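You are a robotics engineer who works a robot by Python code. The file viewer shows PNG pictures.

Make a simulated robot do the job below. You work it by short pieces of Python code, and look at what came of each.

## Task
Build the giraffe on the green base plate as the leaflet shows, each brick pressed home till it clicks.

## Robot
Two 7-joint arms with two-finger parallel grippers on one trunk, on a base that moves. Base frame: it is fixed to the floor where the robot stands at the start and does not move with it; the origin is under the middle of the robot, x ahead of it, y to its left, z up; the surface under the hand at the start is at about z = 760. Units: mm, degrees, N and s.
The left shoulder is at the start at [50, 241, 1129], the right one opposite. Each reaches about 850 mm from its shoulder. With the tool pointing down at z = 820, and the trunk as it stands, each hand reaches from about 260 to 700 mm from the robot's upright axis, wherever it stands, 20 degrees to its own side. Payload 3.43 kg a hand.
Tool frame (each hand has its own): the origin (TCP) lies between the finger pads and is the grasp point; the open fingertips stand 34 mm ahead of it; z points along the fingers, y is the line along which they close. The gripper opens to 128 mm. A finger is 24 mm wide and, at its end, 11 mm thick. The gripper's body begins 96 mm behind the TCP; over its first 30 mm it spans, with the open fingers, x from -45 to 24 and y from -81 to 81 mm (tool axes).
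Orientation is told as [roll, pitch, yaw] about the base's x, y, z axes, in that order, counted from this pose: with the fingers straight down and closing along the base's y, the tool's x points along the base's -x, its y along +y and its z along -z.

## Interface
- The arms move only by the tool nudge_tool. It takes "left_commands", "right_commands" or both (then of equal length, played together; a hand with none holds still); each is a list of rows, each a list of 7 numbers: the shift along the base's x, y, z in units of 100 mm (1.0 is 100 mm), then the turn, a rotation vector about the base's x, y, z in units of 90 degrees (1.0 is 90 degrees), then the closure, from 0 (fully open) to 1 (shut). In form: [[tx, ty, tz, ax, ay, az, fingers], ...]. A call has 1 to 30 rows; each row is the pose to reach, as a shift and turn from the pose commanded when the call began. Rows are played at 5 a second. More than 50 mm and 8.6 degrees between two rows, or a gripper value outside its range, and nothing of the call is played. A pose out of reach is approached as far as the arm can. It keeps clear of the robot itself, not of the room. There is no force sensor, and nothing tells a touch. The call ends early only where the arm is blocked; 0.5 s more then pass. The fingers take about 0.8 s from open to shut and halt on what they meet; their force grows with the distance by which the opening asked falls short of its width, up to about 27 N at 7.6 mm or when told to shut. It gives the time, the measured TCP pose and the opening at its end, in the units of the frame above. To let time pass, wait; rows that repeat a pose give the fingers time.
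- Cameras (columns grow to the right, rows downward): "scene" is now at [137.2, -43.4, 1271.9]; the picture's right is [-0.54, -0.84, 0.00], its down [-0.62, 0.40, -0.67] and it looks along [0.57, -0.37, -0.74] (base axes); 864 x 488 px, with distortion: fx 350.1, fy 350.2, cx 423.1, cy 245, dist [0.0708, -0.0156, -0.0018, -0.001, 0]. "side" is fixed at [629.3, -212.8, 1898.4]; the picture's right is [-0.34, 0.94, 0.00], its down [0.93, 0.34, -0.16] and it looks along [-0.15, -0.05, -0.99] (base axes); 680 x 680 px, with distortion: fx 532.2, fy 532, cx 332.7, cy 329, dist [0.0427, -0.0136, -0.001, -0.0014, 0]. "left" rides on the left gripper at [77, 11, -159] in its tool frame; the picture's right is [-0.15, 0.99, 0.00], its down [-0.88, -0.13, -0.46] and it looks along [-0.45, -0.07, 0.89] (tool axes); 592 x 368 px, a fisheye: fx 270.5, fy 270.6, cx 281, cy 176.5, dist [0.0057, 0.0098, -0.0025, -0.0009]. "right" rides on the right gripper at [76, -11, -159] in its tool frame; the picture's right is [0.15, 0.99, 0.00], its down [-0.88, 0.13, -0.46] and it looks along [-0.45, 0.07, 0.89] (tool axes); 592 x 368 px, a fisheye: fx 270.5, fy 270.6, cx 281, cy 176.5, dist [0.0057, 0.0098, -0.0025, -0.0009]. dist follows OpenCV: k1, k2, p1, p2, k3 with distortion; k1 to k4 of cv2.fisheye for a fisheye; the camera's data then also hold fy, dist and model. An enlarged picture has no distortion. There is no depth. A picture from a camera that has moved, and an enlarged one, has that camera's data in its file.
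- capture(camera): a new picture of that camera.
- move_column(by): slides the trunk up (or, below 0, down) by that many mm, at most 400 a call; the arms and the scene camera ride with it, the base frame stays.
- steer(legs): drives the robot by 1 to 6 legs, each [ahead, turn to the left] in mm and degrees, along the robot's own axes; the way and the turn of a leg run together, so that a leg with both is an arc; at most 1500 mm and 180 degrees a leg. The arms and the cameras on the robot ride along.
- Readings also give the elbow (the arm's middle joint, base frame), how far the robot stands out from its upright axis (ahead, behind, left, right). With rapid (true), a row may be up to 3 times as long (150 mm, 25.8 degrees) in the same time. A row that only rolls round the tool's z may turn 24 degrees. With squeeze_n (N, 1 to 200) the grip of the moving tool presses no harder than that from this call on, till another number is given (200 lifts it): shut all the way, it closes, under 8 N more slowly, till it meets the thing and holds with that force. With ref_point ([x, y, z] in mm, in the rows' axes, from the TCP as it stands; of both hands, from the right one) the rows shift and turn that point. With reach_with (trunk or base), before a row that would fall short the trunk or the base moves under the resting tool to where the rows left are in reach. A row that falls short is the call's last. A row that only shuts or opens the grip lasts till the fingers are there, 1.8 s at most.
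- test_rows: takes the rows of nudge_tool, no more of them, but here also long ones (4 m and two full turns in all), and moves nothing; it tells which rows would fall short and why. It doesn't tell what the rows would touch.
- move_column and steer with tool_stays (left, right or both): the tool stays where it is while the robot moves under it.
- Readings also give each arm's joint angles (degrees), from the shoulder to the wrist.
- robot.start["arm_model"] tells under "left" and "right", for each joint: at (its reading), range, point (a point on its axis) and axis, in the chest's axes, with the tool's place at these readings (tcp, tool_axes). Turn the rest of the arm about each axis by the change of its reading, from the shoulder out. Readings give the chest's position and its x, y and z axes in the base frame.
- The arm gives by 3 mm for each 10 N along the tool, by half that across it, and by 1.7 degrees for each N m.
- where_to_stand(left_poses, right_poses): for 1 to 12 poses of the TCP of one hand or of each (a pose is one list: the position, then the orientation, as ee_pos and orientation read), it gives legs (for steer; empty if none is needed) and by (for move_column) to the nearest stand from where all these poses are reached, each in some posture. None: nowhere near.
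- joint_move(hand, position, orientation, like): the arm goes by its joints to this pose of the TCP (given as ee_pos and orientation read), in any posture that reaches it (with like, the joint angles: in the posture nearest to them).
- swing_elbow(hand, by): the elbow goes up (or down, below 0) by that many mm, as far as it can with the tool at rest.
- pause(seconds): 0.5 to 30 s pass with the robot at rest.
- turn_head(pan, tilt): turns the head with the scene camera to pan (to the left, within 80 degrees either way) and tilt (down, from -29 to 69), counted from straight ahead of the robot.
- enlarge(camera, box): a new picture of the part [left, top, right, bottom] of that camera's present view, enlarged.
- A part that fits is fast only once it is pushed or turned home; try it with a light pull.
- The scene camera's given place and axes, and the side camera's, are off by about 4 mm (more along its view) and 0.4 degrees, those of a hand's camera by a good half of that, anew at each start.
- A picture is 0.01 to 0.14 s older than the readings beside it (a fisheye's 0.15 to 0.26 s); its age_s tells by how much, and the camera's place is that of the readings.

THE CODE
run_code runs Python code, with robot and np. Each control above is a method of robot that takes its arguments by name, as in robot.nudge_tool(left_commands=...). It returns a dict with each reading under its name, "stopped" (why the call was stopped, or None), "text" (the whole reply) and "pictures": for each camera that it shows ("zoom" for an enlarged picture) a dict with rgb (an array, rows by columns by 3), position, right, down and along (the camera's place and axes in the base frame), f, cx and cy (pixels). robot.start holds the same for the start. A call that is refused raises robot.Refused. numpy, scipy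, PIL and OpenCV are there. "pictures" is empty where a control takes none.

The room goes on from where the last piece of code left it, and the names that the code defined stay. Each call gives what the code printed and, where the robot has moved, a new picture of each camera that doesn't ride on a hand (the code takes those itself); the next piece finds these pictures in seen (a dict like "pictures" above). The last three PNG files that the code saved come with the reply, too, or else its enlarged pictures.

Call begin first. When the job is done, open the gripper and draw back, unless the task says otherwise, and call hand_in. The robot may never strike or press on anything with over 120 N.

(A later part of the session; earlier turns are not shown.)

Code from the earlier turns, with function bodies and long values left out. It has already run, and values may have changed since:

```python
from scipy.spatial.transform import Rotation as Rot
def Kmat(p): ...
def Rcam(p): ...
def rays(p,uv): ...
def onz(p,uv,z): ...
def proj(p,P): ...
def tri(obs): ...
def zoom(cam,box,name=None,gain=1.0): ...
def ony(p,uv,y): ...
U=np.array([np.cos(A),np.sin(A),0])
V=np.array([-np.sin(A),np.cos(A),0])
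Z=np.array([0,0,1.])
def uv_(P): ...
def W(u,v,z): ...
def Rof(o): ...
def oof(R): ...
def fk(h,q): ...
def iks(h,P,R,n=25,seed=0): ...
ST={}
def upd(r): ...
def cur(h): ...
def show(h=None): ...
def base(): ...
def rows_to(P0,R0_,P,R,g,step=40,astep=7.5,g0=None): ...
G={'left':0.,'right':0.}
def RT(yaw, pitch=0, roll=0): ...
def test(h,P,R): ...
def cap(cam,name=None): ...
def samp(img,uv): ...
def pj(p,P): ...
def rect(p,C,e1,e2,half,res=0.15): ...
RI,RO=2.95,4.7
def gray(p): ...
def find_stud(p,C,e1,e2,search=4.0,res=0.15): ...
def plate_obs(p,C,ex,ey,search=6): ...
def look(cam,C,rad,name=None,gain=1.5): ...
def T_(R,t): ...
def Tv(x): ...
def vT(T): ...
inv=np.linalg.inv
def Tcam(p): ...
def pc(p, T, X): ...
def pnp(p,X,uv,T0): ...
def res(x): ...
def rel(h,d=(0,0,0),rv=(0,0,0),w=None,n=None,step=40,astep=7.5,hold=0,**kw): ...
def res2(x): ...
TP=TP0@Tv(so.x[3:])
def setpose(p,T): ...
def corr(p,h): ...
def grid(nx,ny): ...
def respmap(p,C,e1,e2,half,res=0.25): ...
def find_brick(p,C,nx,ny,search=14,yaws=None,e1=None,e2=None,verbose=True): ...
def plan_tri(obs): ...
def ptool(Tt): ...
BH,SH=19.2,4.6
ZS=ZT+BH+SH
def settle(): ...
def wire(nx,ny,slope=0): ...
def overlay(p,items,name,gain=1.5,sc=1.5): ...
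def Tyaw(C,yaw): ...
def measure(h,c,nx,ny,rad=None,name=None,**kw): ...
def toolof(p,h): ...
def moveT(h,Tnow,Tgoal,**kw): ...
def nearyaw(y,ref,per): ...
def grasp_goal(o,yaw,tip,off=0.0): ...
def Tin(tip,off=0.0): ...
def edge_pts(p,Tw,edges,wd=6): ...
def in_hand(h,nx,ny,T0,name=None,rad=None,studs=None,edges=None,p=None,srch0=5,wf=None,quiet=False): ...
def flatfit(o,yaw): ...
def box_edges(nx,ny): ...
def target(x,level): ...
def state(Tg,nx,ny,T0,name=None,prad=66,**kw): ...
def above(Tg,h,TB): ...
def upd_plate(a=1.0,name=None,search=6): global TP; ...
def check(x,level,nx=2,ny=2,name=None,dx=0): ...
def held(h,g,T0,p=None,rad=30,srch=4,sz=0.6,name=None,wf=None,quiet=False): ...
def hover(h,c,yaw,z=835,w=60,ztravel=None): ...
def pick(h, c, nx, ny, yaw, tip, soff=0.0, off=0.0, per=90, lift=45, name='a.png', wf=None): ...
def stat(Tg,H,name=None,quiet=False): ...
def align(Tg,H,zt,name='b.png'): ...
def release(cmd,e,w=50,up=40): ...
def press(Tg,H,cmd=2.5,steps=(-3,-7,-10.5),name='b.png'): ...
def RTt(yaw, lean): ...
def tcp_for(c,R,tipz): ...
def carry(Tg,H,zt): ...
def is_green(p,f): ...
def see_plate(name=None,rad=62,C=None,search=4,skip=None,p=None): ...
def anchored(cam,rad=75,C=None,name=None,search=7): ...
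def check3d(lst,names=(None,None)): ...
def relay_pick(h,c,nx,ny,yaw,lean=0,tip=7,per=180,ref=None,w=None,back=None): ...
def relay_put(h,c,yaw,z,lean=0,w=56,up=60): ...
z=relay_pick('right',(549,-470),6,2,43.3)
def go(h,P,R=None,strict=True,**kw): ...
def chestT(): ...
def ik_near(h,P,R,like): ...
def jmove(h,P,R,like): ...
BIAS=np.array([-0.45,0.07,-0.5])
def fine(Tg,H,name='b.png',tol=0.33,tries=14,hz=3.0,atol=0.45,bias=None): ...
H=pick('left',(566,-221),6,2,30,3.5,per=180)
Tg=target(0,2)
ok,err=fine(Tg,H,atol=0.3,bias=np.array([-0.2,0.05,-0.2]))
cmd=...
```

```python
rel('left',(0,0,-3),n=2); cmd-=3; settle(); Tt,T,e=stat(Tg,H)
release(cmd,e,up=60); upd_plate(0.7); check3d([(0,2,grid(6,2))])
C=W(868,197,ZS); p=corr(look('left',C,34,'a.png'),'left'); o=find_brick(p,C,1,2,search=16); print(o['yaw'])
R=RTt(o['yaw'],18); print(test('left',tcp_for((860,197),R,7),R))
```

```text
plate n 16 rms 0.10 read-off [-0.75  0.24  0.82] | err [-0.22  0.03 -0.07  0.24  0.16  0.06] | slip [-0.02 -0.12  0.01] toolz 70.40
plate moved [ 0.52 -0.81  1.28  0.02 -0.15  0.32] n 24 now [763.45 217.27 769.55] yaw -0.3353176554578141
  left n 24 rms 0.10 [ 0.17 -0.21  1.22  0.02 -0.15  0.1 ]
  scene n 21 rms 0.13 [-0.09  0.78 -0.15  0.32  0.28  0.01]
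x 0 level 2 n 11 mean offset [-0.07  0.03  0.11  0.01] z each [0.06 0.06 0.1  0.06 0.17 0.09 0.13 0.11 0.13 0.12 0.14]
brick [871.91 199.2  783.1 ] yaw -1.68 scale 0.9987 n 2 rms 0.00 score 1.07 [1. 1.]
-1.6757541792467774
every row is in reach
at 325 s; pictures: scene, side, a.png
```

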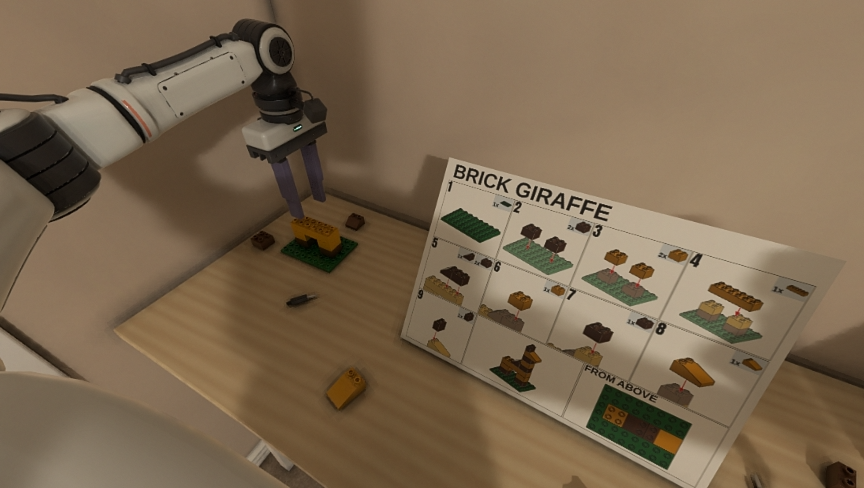

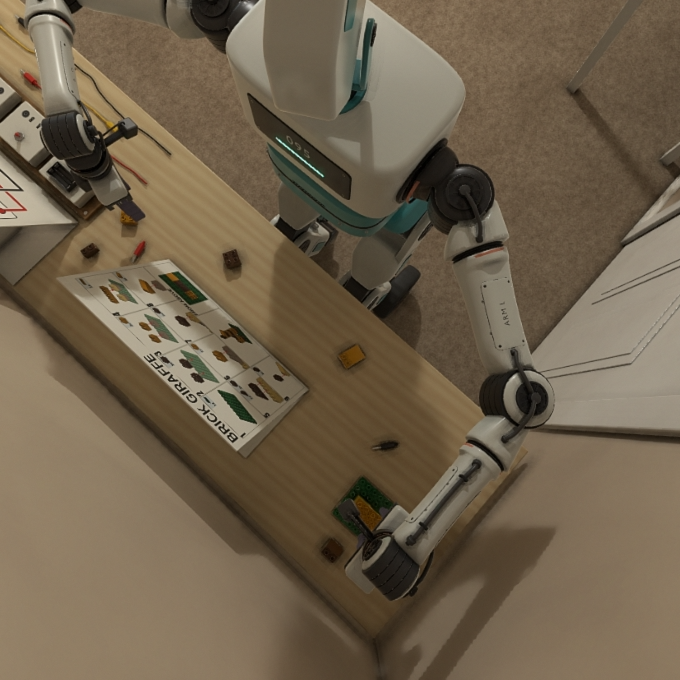

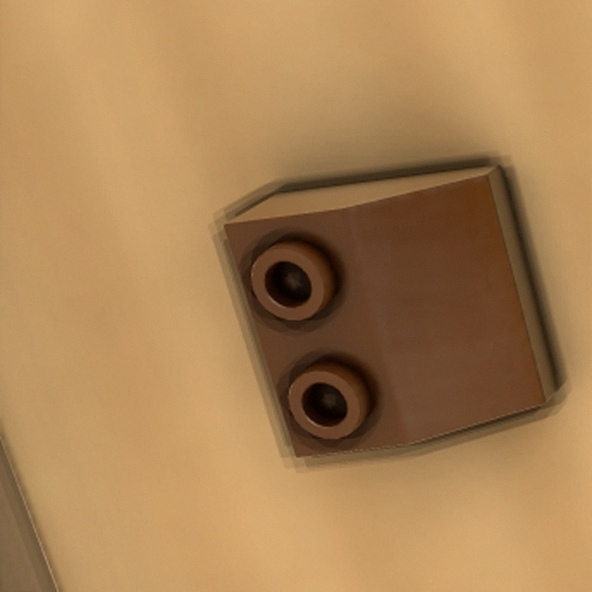

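```python
R=RTt(-1.7,16)
go('left',W(790,205,910),RT(45),w=58); go('left',tcp_for((862,199),R,95),R); show('left')
go('left',tcp_for((864,199),R,42),R,step=20); settle()
o=measure('left',(872,199),1,2,yaws=np.arange(-12,12.)); c=uv_(o['C']+RT(o['yaw'])[:,0]*6.5); R=RTt(o['yaw'],16)
moveT('left',toolof(o['p'],'left'),T_(R,tcp_for(c,R,6.5)),step=12); settle(); show('left')
o=measure('left',(872,199),1,2,yaws=np.arange(-12,12.),name='a.png'); c=uv_(o['C']+RT(o['yaw'])[:,0]*6.5); print(vT(inv(toolof(o['p'],'left'))@T_(R,tcp_for(c,R,6.5))),o['zs'])
rel('left',w=0,hold=1); print(ST['left_grip_width']); zz=cur('left')[0][2]
rel('left',Z*95-U*10,step=20); show('left')
go('left',W(700,120,900),RTt(-30,16)); 
print(test('left',tcp_for((560,110),RTt(-105,16),7),RTt(-105,16)))
pz=look('left',cur('left')[0]+cur('left')[1][:,2]*28,32,'b.png')
```

```text
left uvz [852.78 199.1  887.4 ] ori [ -0.3 -15.7 -22.3] tyaw -1.5 grip 57.8 q [ 77.  52. -68.  57.  77. -80.   2.] elb [ 491.  198. 1087.]
t 328.3 stopped None
brick [872.9  198.71 783.1 ] yaw -1.67 scale 1.0008 n 2 rms 0.00 score 1.10 [1. 1.]
left uvz [856.99 201.24 798.8 ] ori [  0.1 -16.1 -22.8] tyaw -2.0 grip 57.8 q [ 69.  49. -71.  52.  78. -68.  -1.] elb [ 493.  189. 1059.]
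t 331.4 stopped None
brick [871.08 198.84 783.1 ] yaw -1.90 scale 0.9919 n 2 rms 0.00 score 1.17 [1. 1.]
[ 0.71 -0.08 -0.79  0.04  0.14 -0.3 ] 781.9056677093783
30.5
left uvz [846.08 200.41 892.8 ] ori [  0.1 -16.  -22.8] tyaw -2.0 grip 30.5 q [ 77.  54. -68.  60.  77. -80.   2.] elb [ 483.  205. 1089.]
t 334.1 stopped None
every row is in reach
at 335 s; pictures: scene, side, a.png, b.png
```

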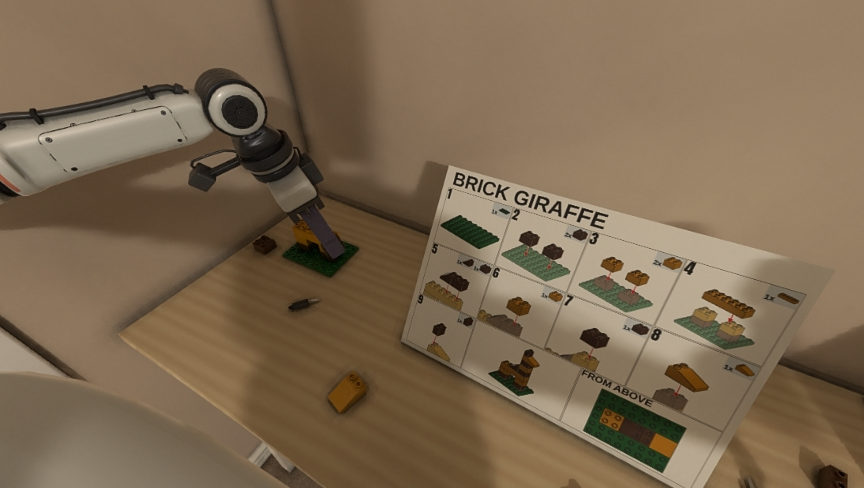

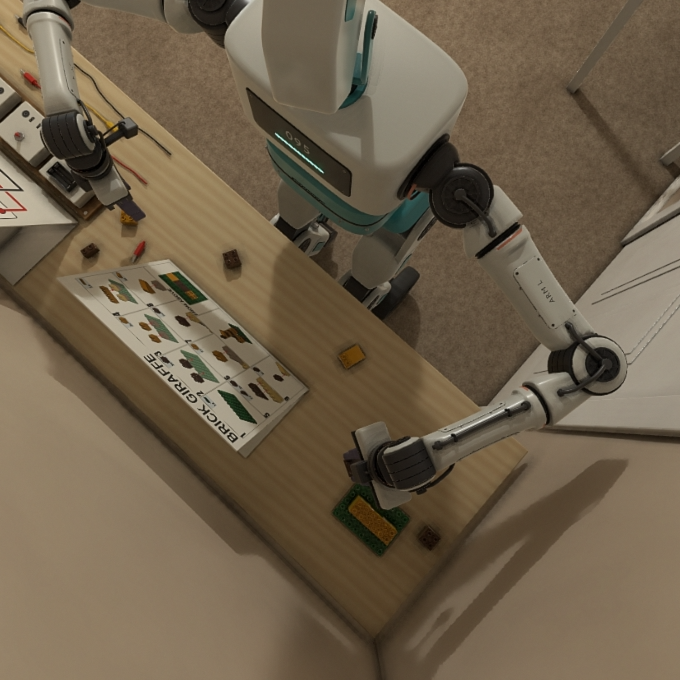

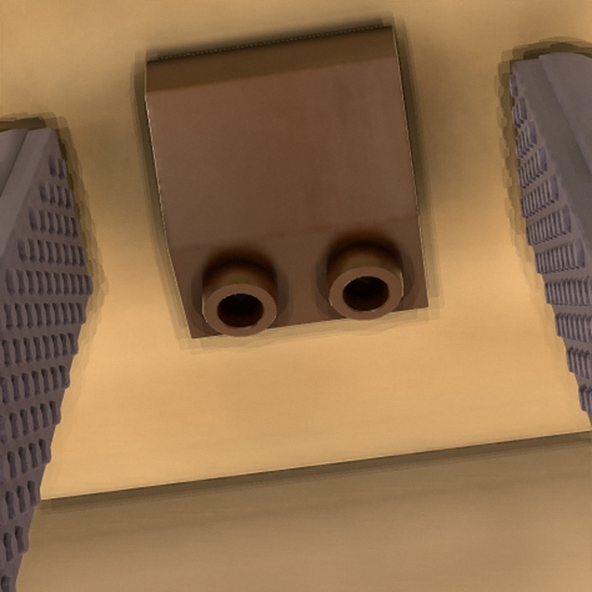

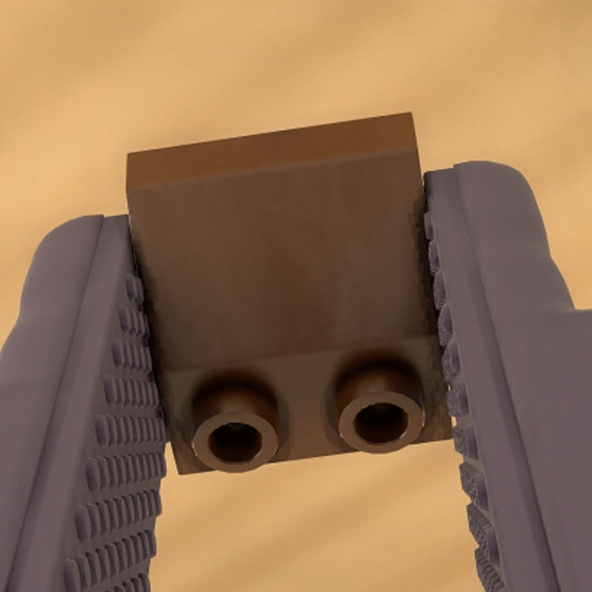

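```python
go('left',W(600,110,880),RTt(-80,16)); show('left')
relay_put('left',(560,110),-105,zz,lean=16); show('left')
go('left',W(560,110,870),RT(-15)); 
c=uv_(W(560,110,0)+RT(75)[:,0]*6.5)
hover('left',(560,110),75); show('left')
def wire_slope(n,sgn,hl=4.5):
    # studs at the +x end if sgn>0
    a=8*n-0.1;b=15.9; pr=[(a,0),(a,BH),(a-15.9,BH),(-a,hl),(-a,0)]; pr=[(x*sgn,z) for x,z in pr]
    c=[(-a,-b,0),(a,-b,0),(a,b,0),(-a,b,0)]; L=[np.array([c[i],c[(i+1)%4]]) for i in range(4)]
    for y in(-b,b): L.append(np.array([(x,y,z) for x,z in pr]))
    for x,z in pr: L.append(np.array([(x,-b,z),(x,b,z)]))
    th=np.linspace(0,2*np.pi,25)
    for y in(-8,8): L.append(np.c_[sgn*(8*n-8)+RO*np.cos(th),y+RO*np.sin(th),np.full(25,BH+SH)])
    return L
H=pick('left',c,1,2,75,3,soff=8,off=1.5,per=180,wf=wire_slope(2,1))
```

```text
left uvz [599.52 109.42 881.5 ] ori [  -0.1  -16.1 -100.7] tyaw -79.9 grip 30.5 q [ 60.  90. -65. 114. 102. -77. -58.] elb [ 309.  274. 1132.]
t 337.3 stopped None
left uvz [562.85 120.63 858.9 ] ori [  -0.4  -15.9 -125.9] tyaw -105.1 grip 55.7 q [ 56.  92. -65. 114. 104. -80. -86.] elb [ 299.  278. 1131.]
t 344.1 stopped None
left uvz [560.79 108.3  834.9 ] ori [-0.1 -0.2 54.1] tyaw 74.9 grip 59.9 q [ 48.  88. -60. 126.  82. -82. 113.] elb [ 314.  273. 1117.]
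t 350.7 stopped None
brick [556.84 107.96 783.1 ] yaw 75.04 scale 0.9963 n 2 rms 0.00 score 0.91 [1. 1.]
brick [557.37 107.75 783.1 ] yaw 75.15 scale 0.9972 n 2 rms 0.00 score 0.90 [1. 1.]
 grasp err [ 0.22 -0.36  1.96 -0.02  0.19 -0.25]
brick [559.98 107.34 783.1 ] yaw 75.03 scale 0.9927 n 2 rms 0.00 score 0.90 [1. 1.]
 grasp err [ 0.83 -0.06 -0.6   0.36 -0.17  0.35]
 held: n 2 dev [-0.58 -0.36 -1.1  -0.01  0.03  0.28] rms px 0.35 grip 31.0
at 356 s; pictures: scene, side, a.png
```

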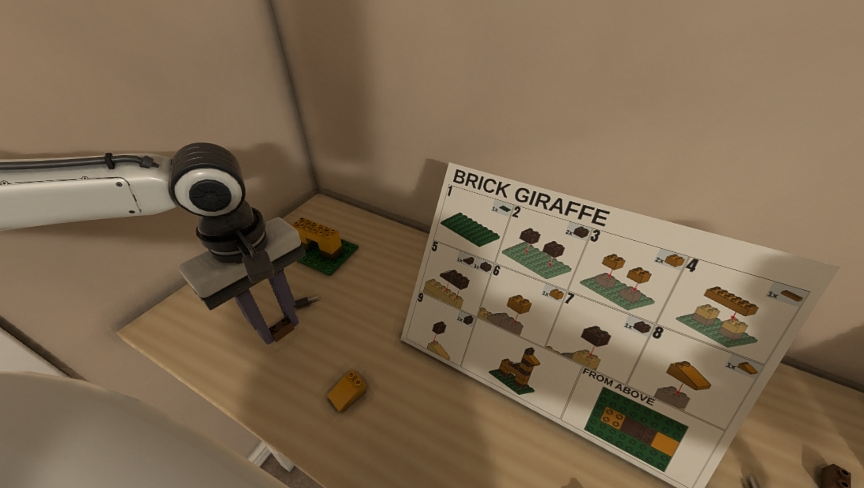

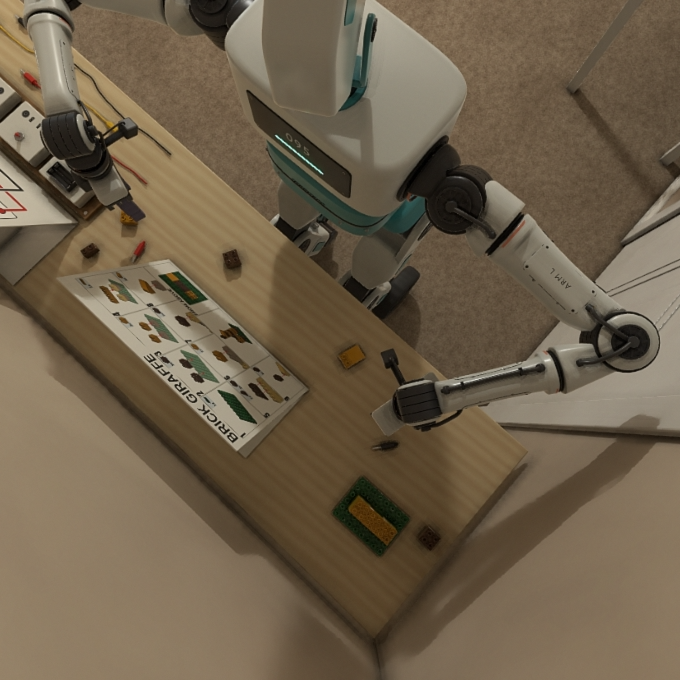

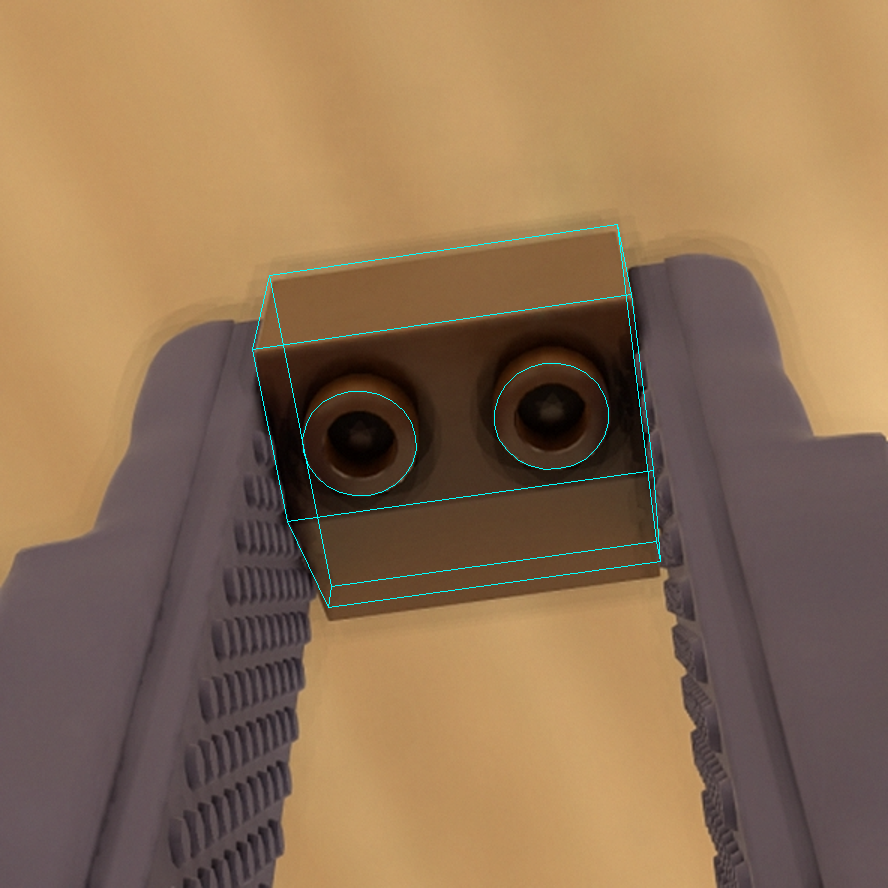

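```python
H['wf']=wire_slope(2,1,7.5)
Tg=target(0,3); carry(Tg,H,920); ok,err=fine(Tg,H,bias=np.array([-0.35,0.05,-0.6])); print(ok)
pz=look('scene',Tg[:3,3],50,'c.png',1.8)
```

```text
plate n 19 rms 0.11 read-off [-0.43  1.63  0.92] | err [-0.46 -0.79 14.91  0.07  0.33 -0.09] | slip [-0.25 -0.03 -0.33] toolz 104.62
 plate n 17 rms 0.11 read-off [-0.92  1.69  0.92] | err [-1.11 -0.76  5.26  0.23 -0.19 -0.04] | slip [-0.23 -0.06 -0.26] toolz 94.91
 plate n 16 rms 0.10 read-off [-0.86  0.7   0.79] | err [ 0.66 -0.88  6.28 -0.2  -0.35 -0.08] | slip [-0.26 -0.02 -0.36] toolz 96.04
 plate n 17 rms 0.10 read-off [-1.05  0.52  0.48] | err [-0.05 -0.08  5.58  0.19 -0.09 -0.06] | slip [-0.22 -0.01 -0.35] toolz 95.32
 plate n 17 rms 0.10 read-off [-0.16  0.95  1.59] | err [ 0.01 -0.04  3.09  0.28 -0.02  0.14] | slip [-0.22 -0.04 -0.34] toolz 92.82
True
at 366 s; pictures: scene, side, b.png, c.png
```

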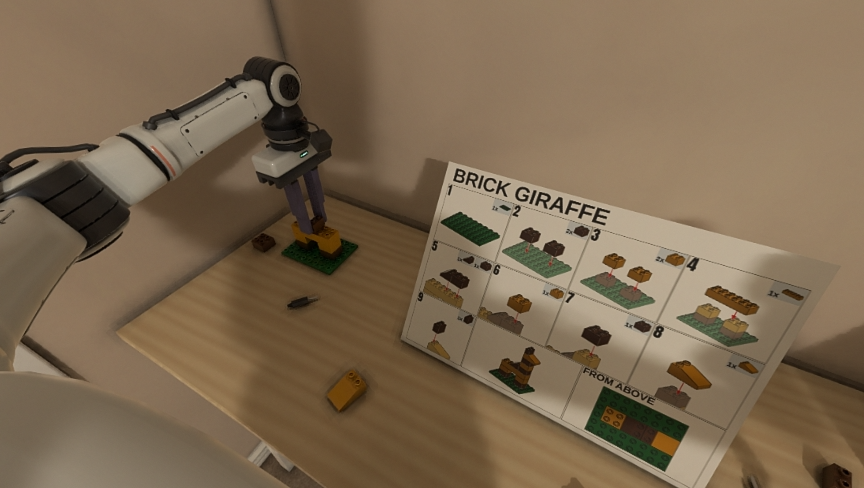

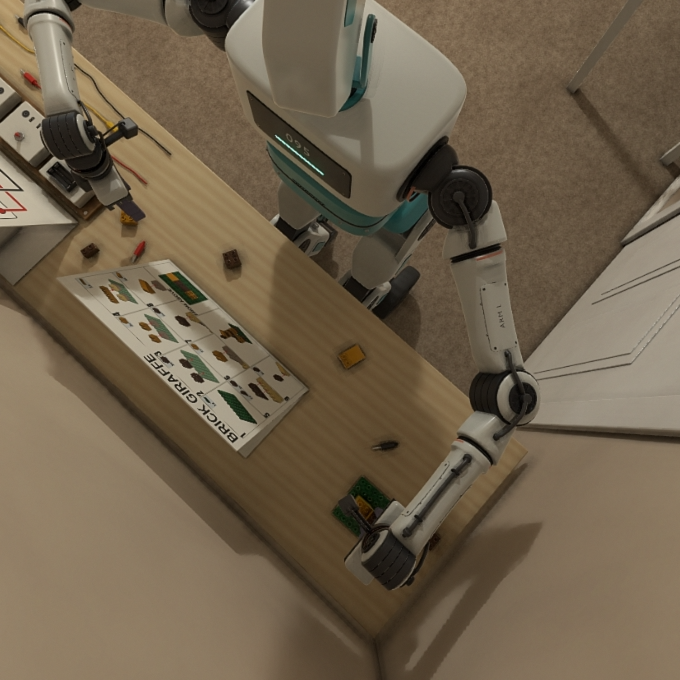

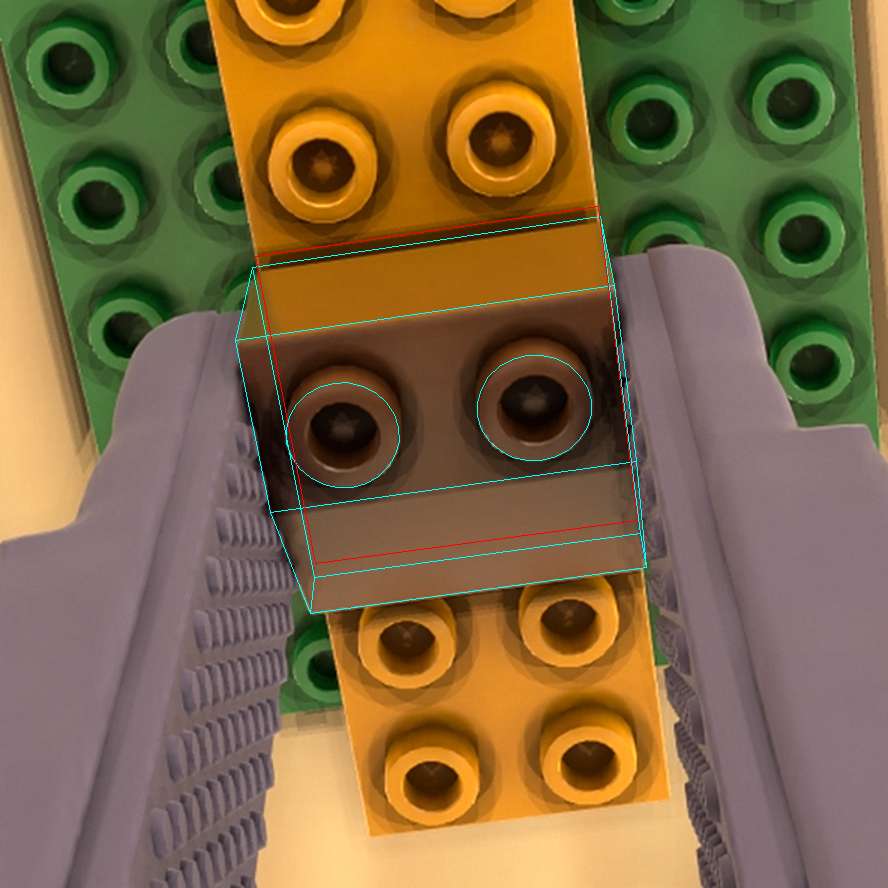

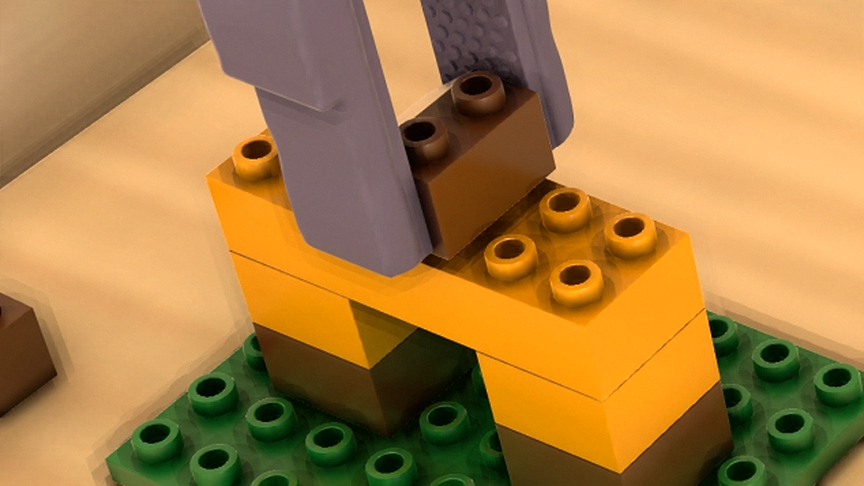

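```python
out=press(Tg,H,cmd=2.4,steps=(-3,-7.5,-11))
if out[1][2]<0.3:
    release(*out,up=60); upd_plate(0.7); check3d([(0,3,[[8,-8,0],[8,8,0]])])
    o=measure('left',(719,326),2,2,name='a.png')
pz=look('scene',TP[:3,3]+Z*40,70,'c.png',1.8)
```

```text
plate n 17 rms 0.11 read-off [0.44 0.24 0.48] | err [-0.44  0.1   1.75  0.38 -0.1   0.1 ] | slip [-0.26 -0.03 -0.33] toolz 92.08
 plate n 17 rms 0.10 read-off [0.01 0.05 0.31] | err [-0.44  0.12 -1.12  0.38 -0.13  0.19] | slip [-0.25 -0.03 -0.39] toolz 89.27
 plate n 17 rms 0.11 read-off [0.01 0.09 0.35] | err [-0.41  0.1  -1.17  0.42 -0.18  0.16] | slip [-0.25 -0.02 -0.4 ] toolz 89.23
plate moved [-0.79 -0.1   0.31 -0.01 -0.11 -0.11] n 24 now [763.38 217.83 769.55] yaw -0.40971482968517137
  left n 24 rms 0.11 [-0.22  0.01  0.11 -0.04 -0.12 -0.03]
  scene n 21 rms 0.12 [ 0.12  0.27  0.    0.25  0.25 -0.12]
x 0 level 3 n 2 mean offset [ 0.02 -0.06 -0.12  0.05] z each [-0.18 -0.05]
brick [720.16 331.58 783.1 ] yaw -2.29 scale 0.9976 n 2 rms 0.00 score 0.55 [1. 1.]
at 373 s; pictures: scene, side, b.png, a.png, c.png
```

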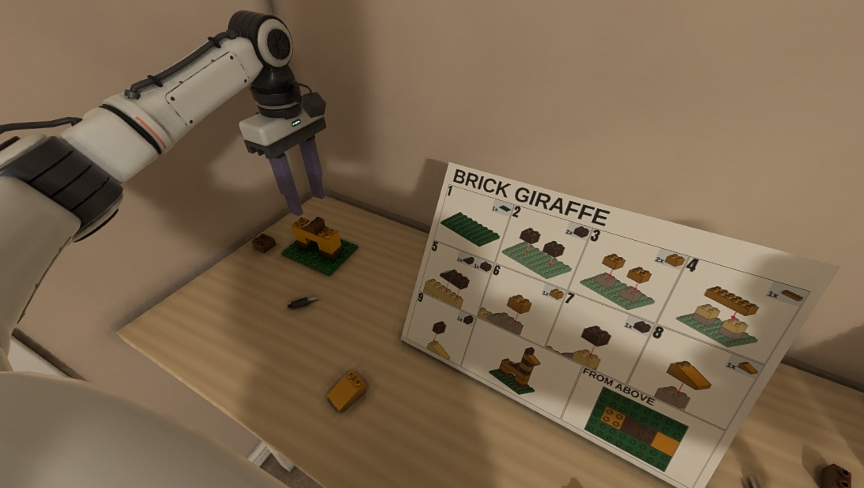

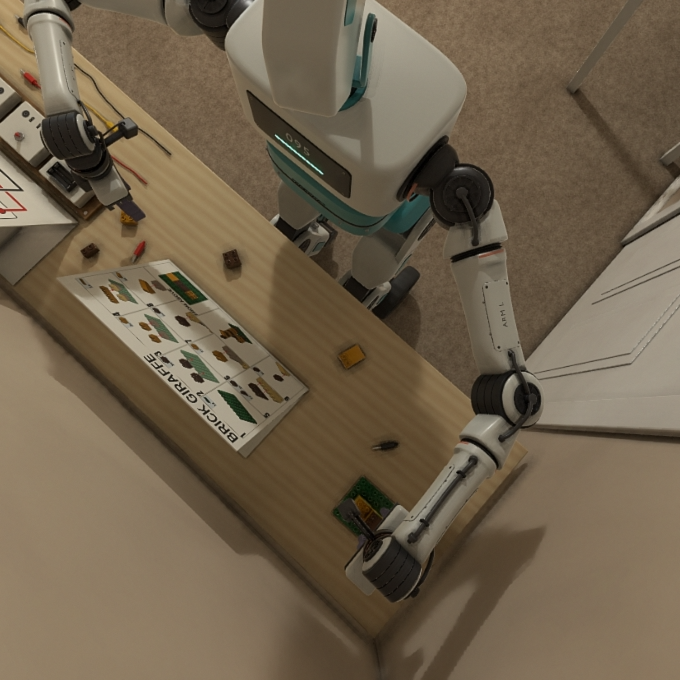

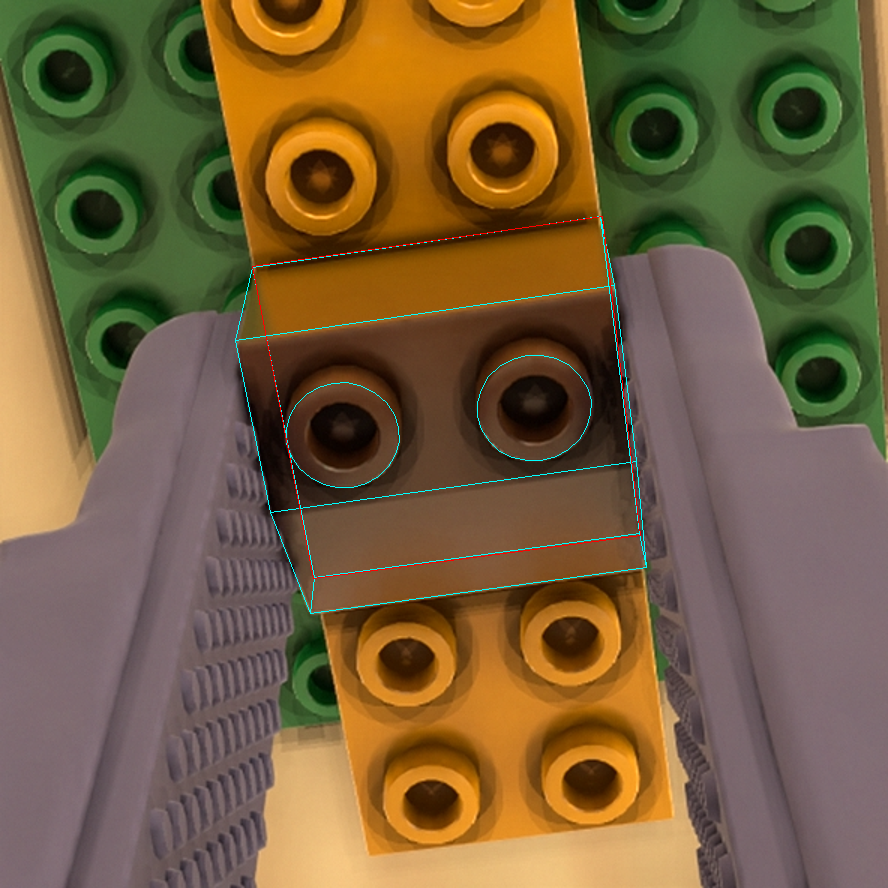

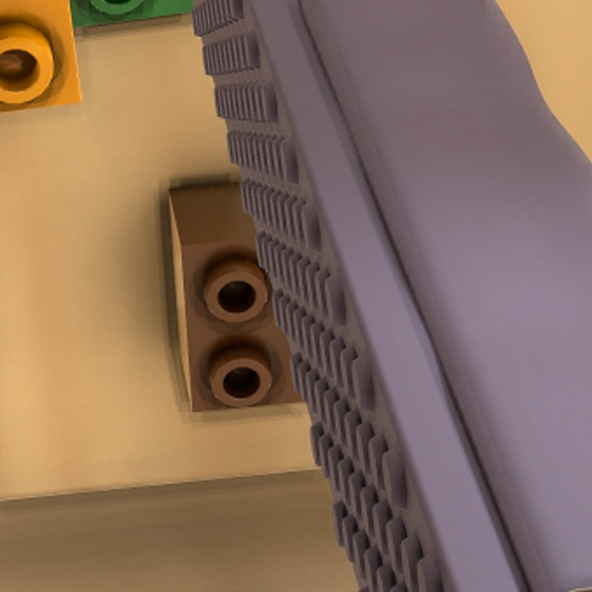

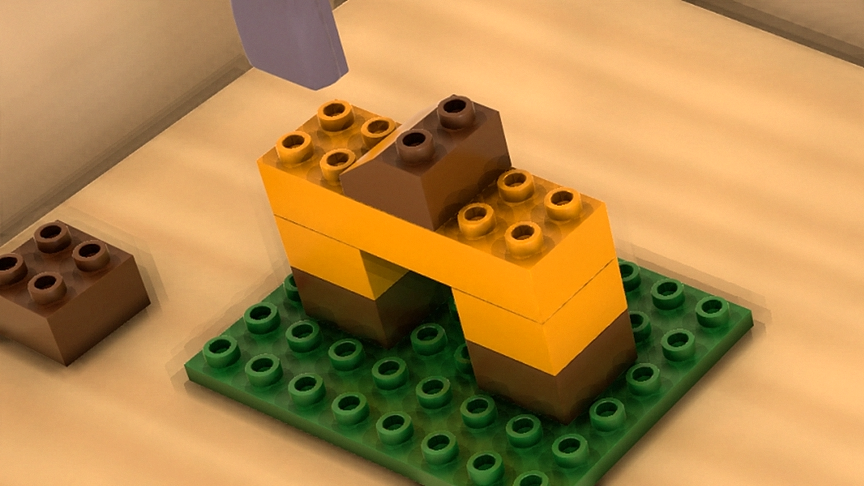

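```python
R=RTt(88,13)
go('left',tcp_for((720,290),R,125),R,w=56); show('left'); base()
go('left',tcp_for((720,329),R,95),R); settle(); base()
go('left',tcp_for((720,329),R,45),R,step=20); settle(); base()
zz=relay_pick('left',(720,331),2,2,88,lean=13,tip=6.5,back=Z*105-V*5); base()
go('left',W(620,200,900),RTt(80,13)); 
relay_put('left',(560,110),75,zz,lean=13); hover('left',(560,110),75)
H=pick('left',(560,110),2,2,75,4)
```

```text
left uvz [718.79 282.89 915.9 ] ori [  0.  -13.   67.4] tyaw 88.2 grip 55.7 q [  68.   66.  -54.   76.   64. -103.   91.] elb [ 425.  241. 1086.]
t 374.3 stopped None
base uv [ 240.62 -275.51] head 0.1999999999999993 out [546.0, 280.0, 581.0, 590.0] chest [124.3, -342.1, 1128.3]
base uv [ 240.62 -275.51] head 0.1999999999999993 out [547.0, 280.0, 619.0, 589.0] chest [124.2, -342.0, 1128.3]
base uv [ 240.62 -275.51] head 0.1999999999999993 out [548.0, 280.0, 622.0, 589.0] chest [123.1, -341.8, 1127.1]
brick [720.14 333.32 783.1 ] yaw 87.65 scale 1.0010 n 4 rms 0.01 score 1.05 [1. 1. 1. 1.]
 zs 783.2912805957587
brick [719.57 330.92 783.1 ] yaw 87.60 scale 0.9880 n 4 rms 0.01 score 1.06 [1.   1.   1.   0.94]
 grasp err [ 0.94 -0.09 -2.8  -0.02 -0.53  0.15] zs 781.2577642315489
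 grip 30.7
base uv [ 240.62 -275.51] head 0.1999999999999993 out [547.0, 280.0, 619.0, 589.0] chest [123.2, -341.8, 1127.1]
brick [558.43 109.31 783.1 ] yaw 74.53 scale 1.0026 n 4 rms 0.00 score 0.91 [0.98 1.   1.   1.  ]
brick [557.88 109.36 783.1 ] yaw 74.55 scale 0.9993 n 4 rms 0.01 score 0.89 [0.98 1.   1.   1.  ]
 grasp err [ 0.72  0.26 -0.38  0.07 -0.15 -0.02]
 held: n 4 dev [-0.4  -0.41 -0.52 -0.09  0.38  0.05] rms px 0.43 grip 30.9
at 395 s; pictures: scene, side, a.png
```

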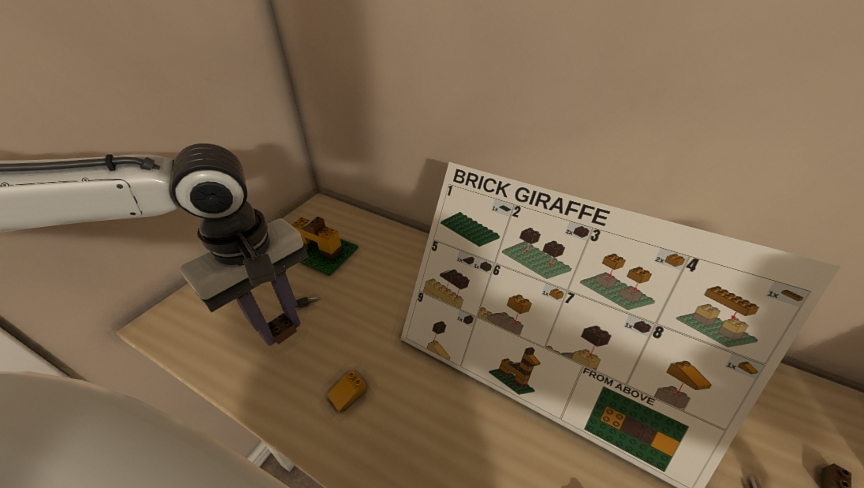

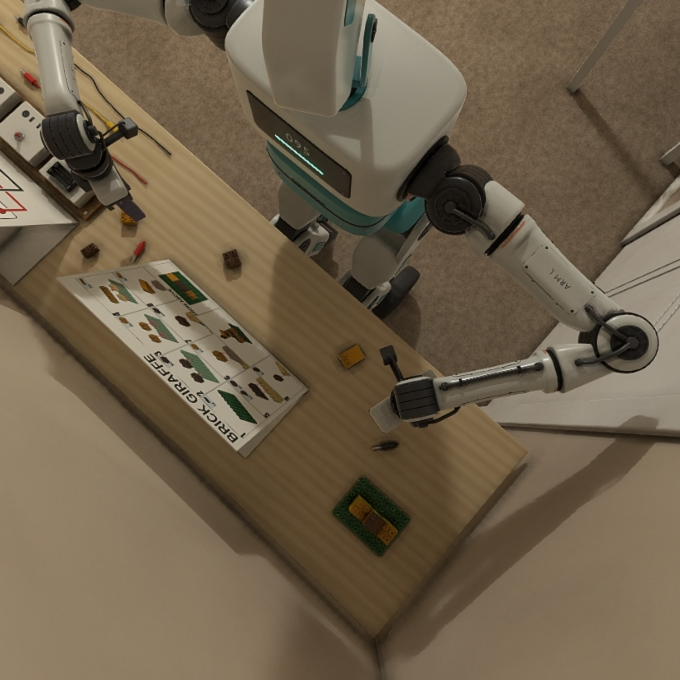

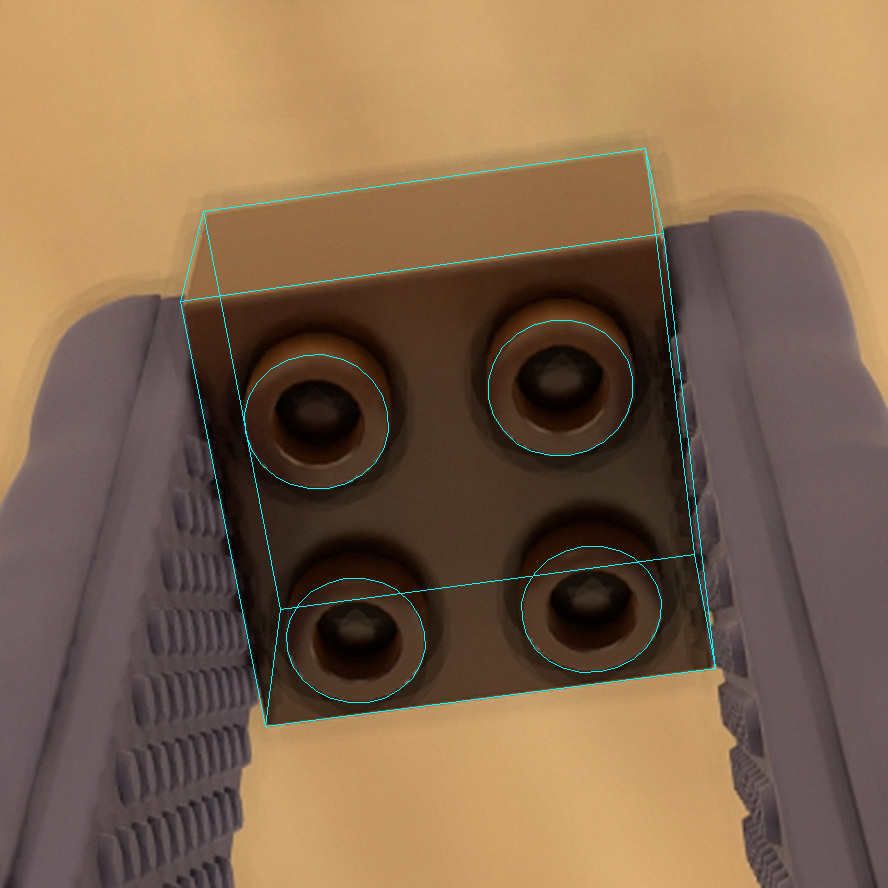

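```python
Tg=target(32,3); To=Tg@T_(np.eye(3),[3.5,0,0])
P,R=cur('left'); go('left',[P[0],P[1],930],R,step=25); Tq=above(To,32,H['T']); go('left',[Tq[0,3],Tq[1,3],930],Tq[:3,:3]); go('left',Tq[:3,3],Tq[:3,:3],step=15); settle()
Tt,T,err=stat(Tg,H); moveT('left',Tt,above(Tg@T_(np.eye(3),[2.0,0,0]),11,T),n=3); settle()
ok,err=fine(Tg,H,bias=np.array([-0.35,0.07,-0.5])); print(ok)
pz=look('scene',Tg[:3,3],50,'c.png',1.8)
```

```text
plate n 13 rms 0.10 read-off [-0.88 -0.47  1.1 ] | err [ 3.3   0.79 29.63  0.08  0.36  0.16] | slip [-0.22 -0.   -0.29] toolz 120.56
 plate n 11 rms 0.14 read-off [ 0.17 -0.98  0.43] | err [ 2.42 -0.58 12.17 -0.35  0.07  0.17] | slip [-0.28 -0.01 -0.31] toolz 102.60
 plate n 11 rms 0.10 read-off [ 0.23 -0.06  0.3 ] | err [ 0.39 -0.18  6.15 -0.02 -0.32 -0.31] | slip [-0.25  0.02 -0.42] toolz 96.70
 plate n 12 rms 0.14 read-off [ 0.58 -0.53  0.24] | err [ 0.95  0.34  5.85  0.37 -0.02  0.2 ] | slip [-0.26 -0.03 -0.2 ] toolz 96.18
 plate n 11 rms 0.10 read-off [-0.89 -0.13  0.87] | err [ 0.77  0.18  5.53 -0.28  0.03  0.25] | slip [-0.23  0.07 -0.57] toolz 96.23
 plate n 12 rms 0.14 read-off [ 0.45 -0.25  0.37] | err [ 0.33 -0.18  7.07  0.05  0.08 -0.13] | slip [-0.27 -0.02 -0.23] toolz 97.43
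 plate n 12 rms 0.13 read-off [-0.06  0.15  1.35] | err [ 0.36 -0.2   5.45  0.19 -0.13 -0.03] | slip [-0.25  0.06 -0.61] toolz 96.19
 plate n 12 rms 0.08 read-off [-0.79  0.25  1.06] | err [-0.55 -0.19  6.34  0.23 -0.08 -0.04] | slip [-0.22  0.01 -0.39] toolz 96.86
 plate n 12 rms 0.09 read-off [-0.8   0.28  0.98] | err [-0.58 -0.18  6.27  0.21 -0.06 -0.06] | slip [-0.25  0.02 -0.46] toolz 96.85
 plate n 12 rms 0.13 read-off [ 0.14  0.08 -0.32] | err [ 0.11  0.43  5.57 -0.29  0.06 -0.08] | slip [-0.29  0.03 -0.4 ] toolz 96.10
 plate n 12 rms 0.11 read-off [-0.56 -0.05  0.09] | err [-0.61 -0.07  6.32 -0.23  0.01 -0.01] | slip [-0.23  0.06 -0.56] toolz 97.01
 plate n 11 rms 0.09 read-off [-0.33  0.16  0.31] | err [ 0.16  0.3   5.63 -0.24  0.09 -0.14] | slip [-0.24  0.03 -0.37] toolz 96.13
 plate n 12 rms 0.13 read-off [-0.19 -0.12  1.46] | err [ 1.16 -0.13  6.17 -0.33  0.22 -0.07] | slip [-0.23 -0.   -0.2 ] toolz 96.49
 plate n 11 rms 0.10 read-off [-1.7  -0.21  1.9 ] | err [ 0.28  0.29  6.18  0.39 -0.05 -0.11] | slip [-0.25  0.03 -0.42] toolz 96.72
 plate n 11 rms 0.11 read-off [0.04 0.29 0.06] | err [-0.55 -0.16  6.26  0.41 -0.08 -0.01] | slip [-0.27  0.   -0.34] toolz 96.74
 plate n 13 rms 0.14 read-off [ 0.06 -0.08  0.32] | err [-0.22 -0.97  5.25 -0.05  0.16  0.31] | slip [-0.27  0.   -0.37] toolz 95.75
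False
at 421 s; pictures: scene, side, b.png, c.png
```

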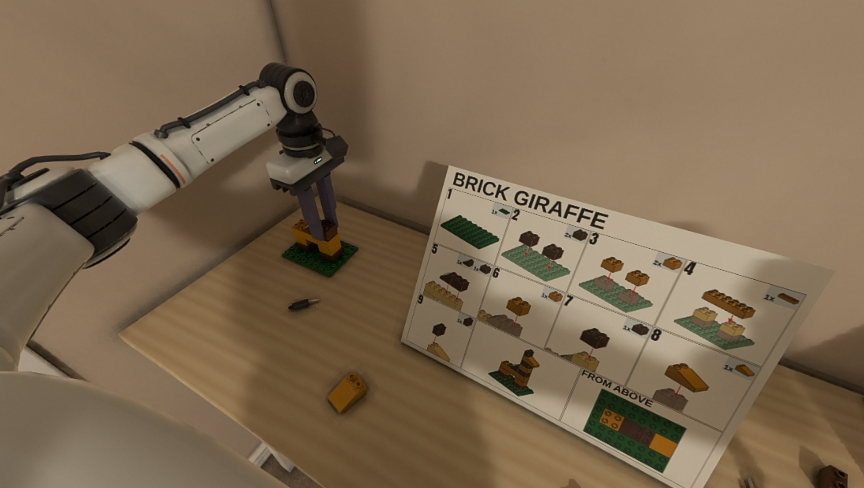

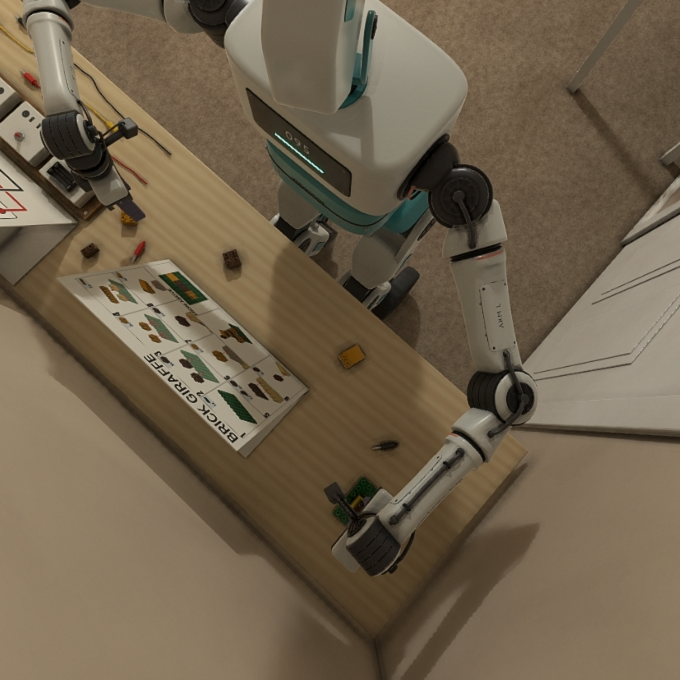

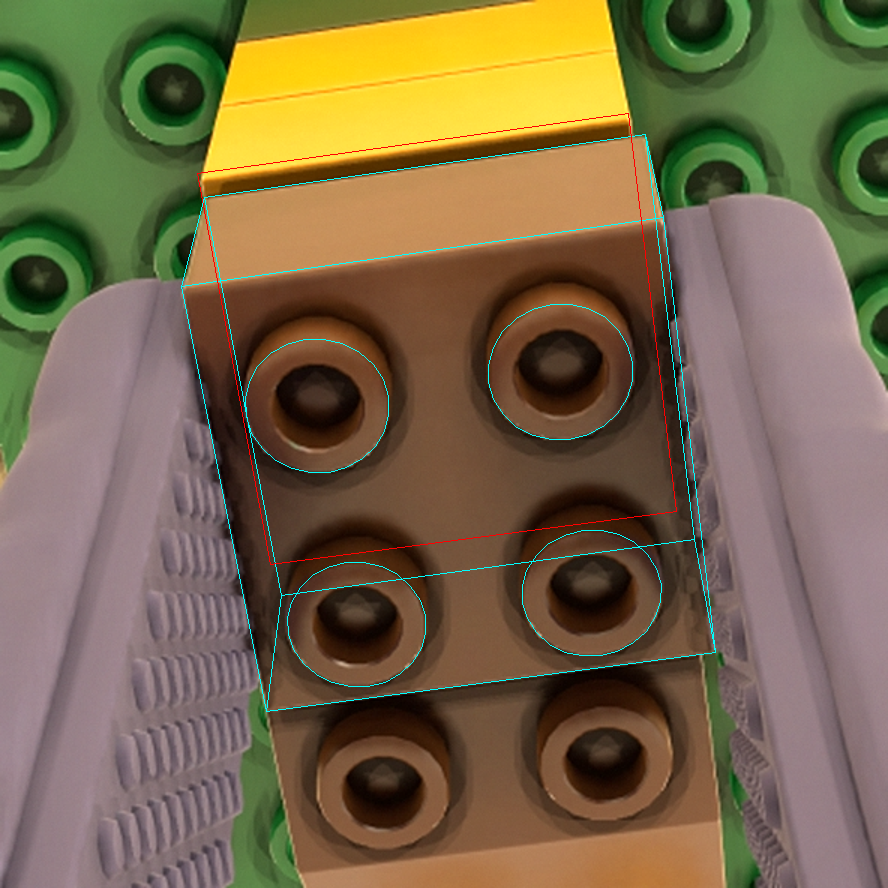

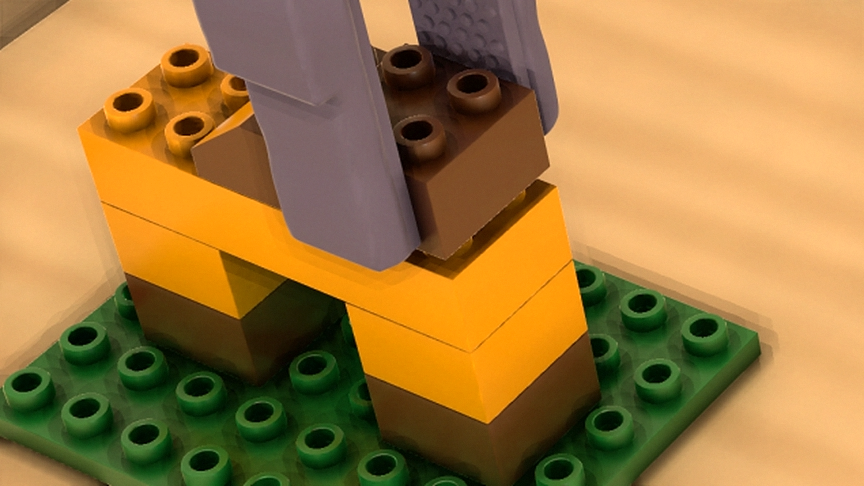

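```python
ok,err=fine(Tg,H,tol=0.48,bias=np.array([-0.45,0.07,-0.5])); print(ok)
if ok:
    out=press(Tg,H,cmd=2.5,steps=(-3,-7.5,-11))
    if out[1][2]<0.3:
        release(*out,up=60); upd_plate(0.7); check3d([(32,3,grid(2,2))])
pz=look('scene',TP[:3,3]+Z*40,70,'c.png',1.8)
```

```text
plate n 12 rms 0.10 read-off [ 0.06 -0.08  0.3 ] | err [-0.13 -1.    5.45 -0.11  0.29  0.26] | slip [-0.27 -0.03 -0.2 ] toolz 95.77
 plate n 11 rms 0.09 read-off [-1.05 -0.57  1.14] | err [ 0.16  1.02  5.73  0.12 -0.23  0.23] | slip [-0.25 -0.02 -0.22] toolz 96.08
 plate n 11 rms 0.09 read-off [-1.06 -0.29  0.05] | err [-0.35 -0.01  6.44  0.15 -0.31 -0.1 ] | slip [-0.21  0.02 -0.34] toolz 96.91
 plate n 12 rms 0.12 read-off [-2.09 -0.09  1.12] | err [-0.3  -0.08  3.13  0.2  -0.37 -0.1 ] | slip [-0.21  0.05 -0.52] toolz 93.77
True
 plate n 12 rms 0.13 read-off [-0.44 -0.46  0.24] | err [-0.78  0.08  0.73  0.22 -0.29 -0.03] | slip [-0.25  0.06 -0.61] toolz 91.96
 plate n 11 rms 0.08 read-off [-0.02  0.37  0.31] | err [-0.74  0.07 -0.71  0.27  0.14 -0.01] | slip [-0.27  0.04 -0.51] toolz 90.43
 plate n 11 rms 0.11 read-off [0.02 0.41 0.33] | err [-0.73  0.02 -0.78  0.24  0.13 -0.04] | slip [-0.26  0.04 -0.5 ] toolz 90.35
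plate moved [-0.41  0.72  0.46  0.01 -0.18 -0.15] n 22 now [763.89 218.11 769.56] yaw -0.517038661495345
  left n 23 rms 0.13 [-0.13  0.23  0.46  0.03 -0.19 -0.05]
  scene n 21 rms 0.13 [-0.01  0.03 -0.    0.29  0.25 -0.15]
x 32 level 3 n 4 mean offset [-0.17  0.07  0.18  0.02] z each [0.09 0.09 0.26 0.26]
at 433 s; pictures: scene, side, b.png, c.png
```

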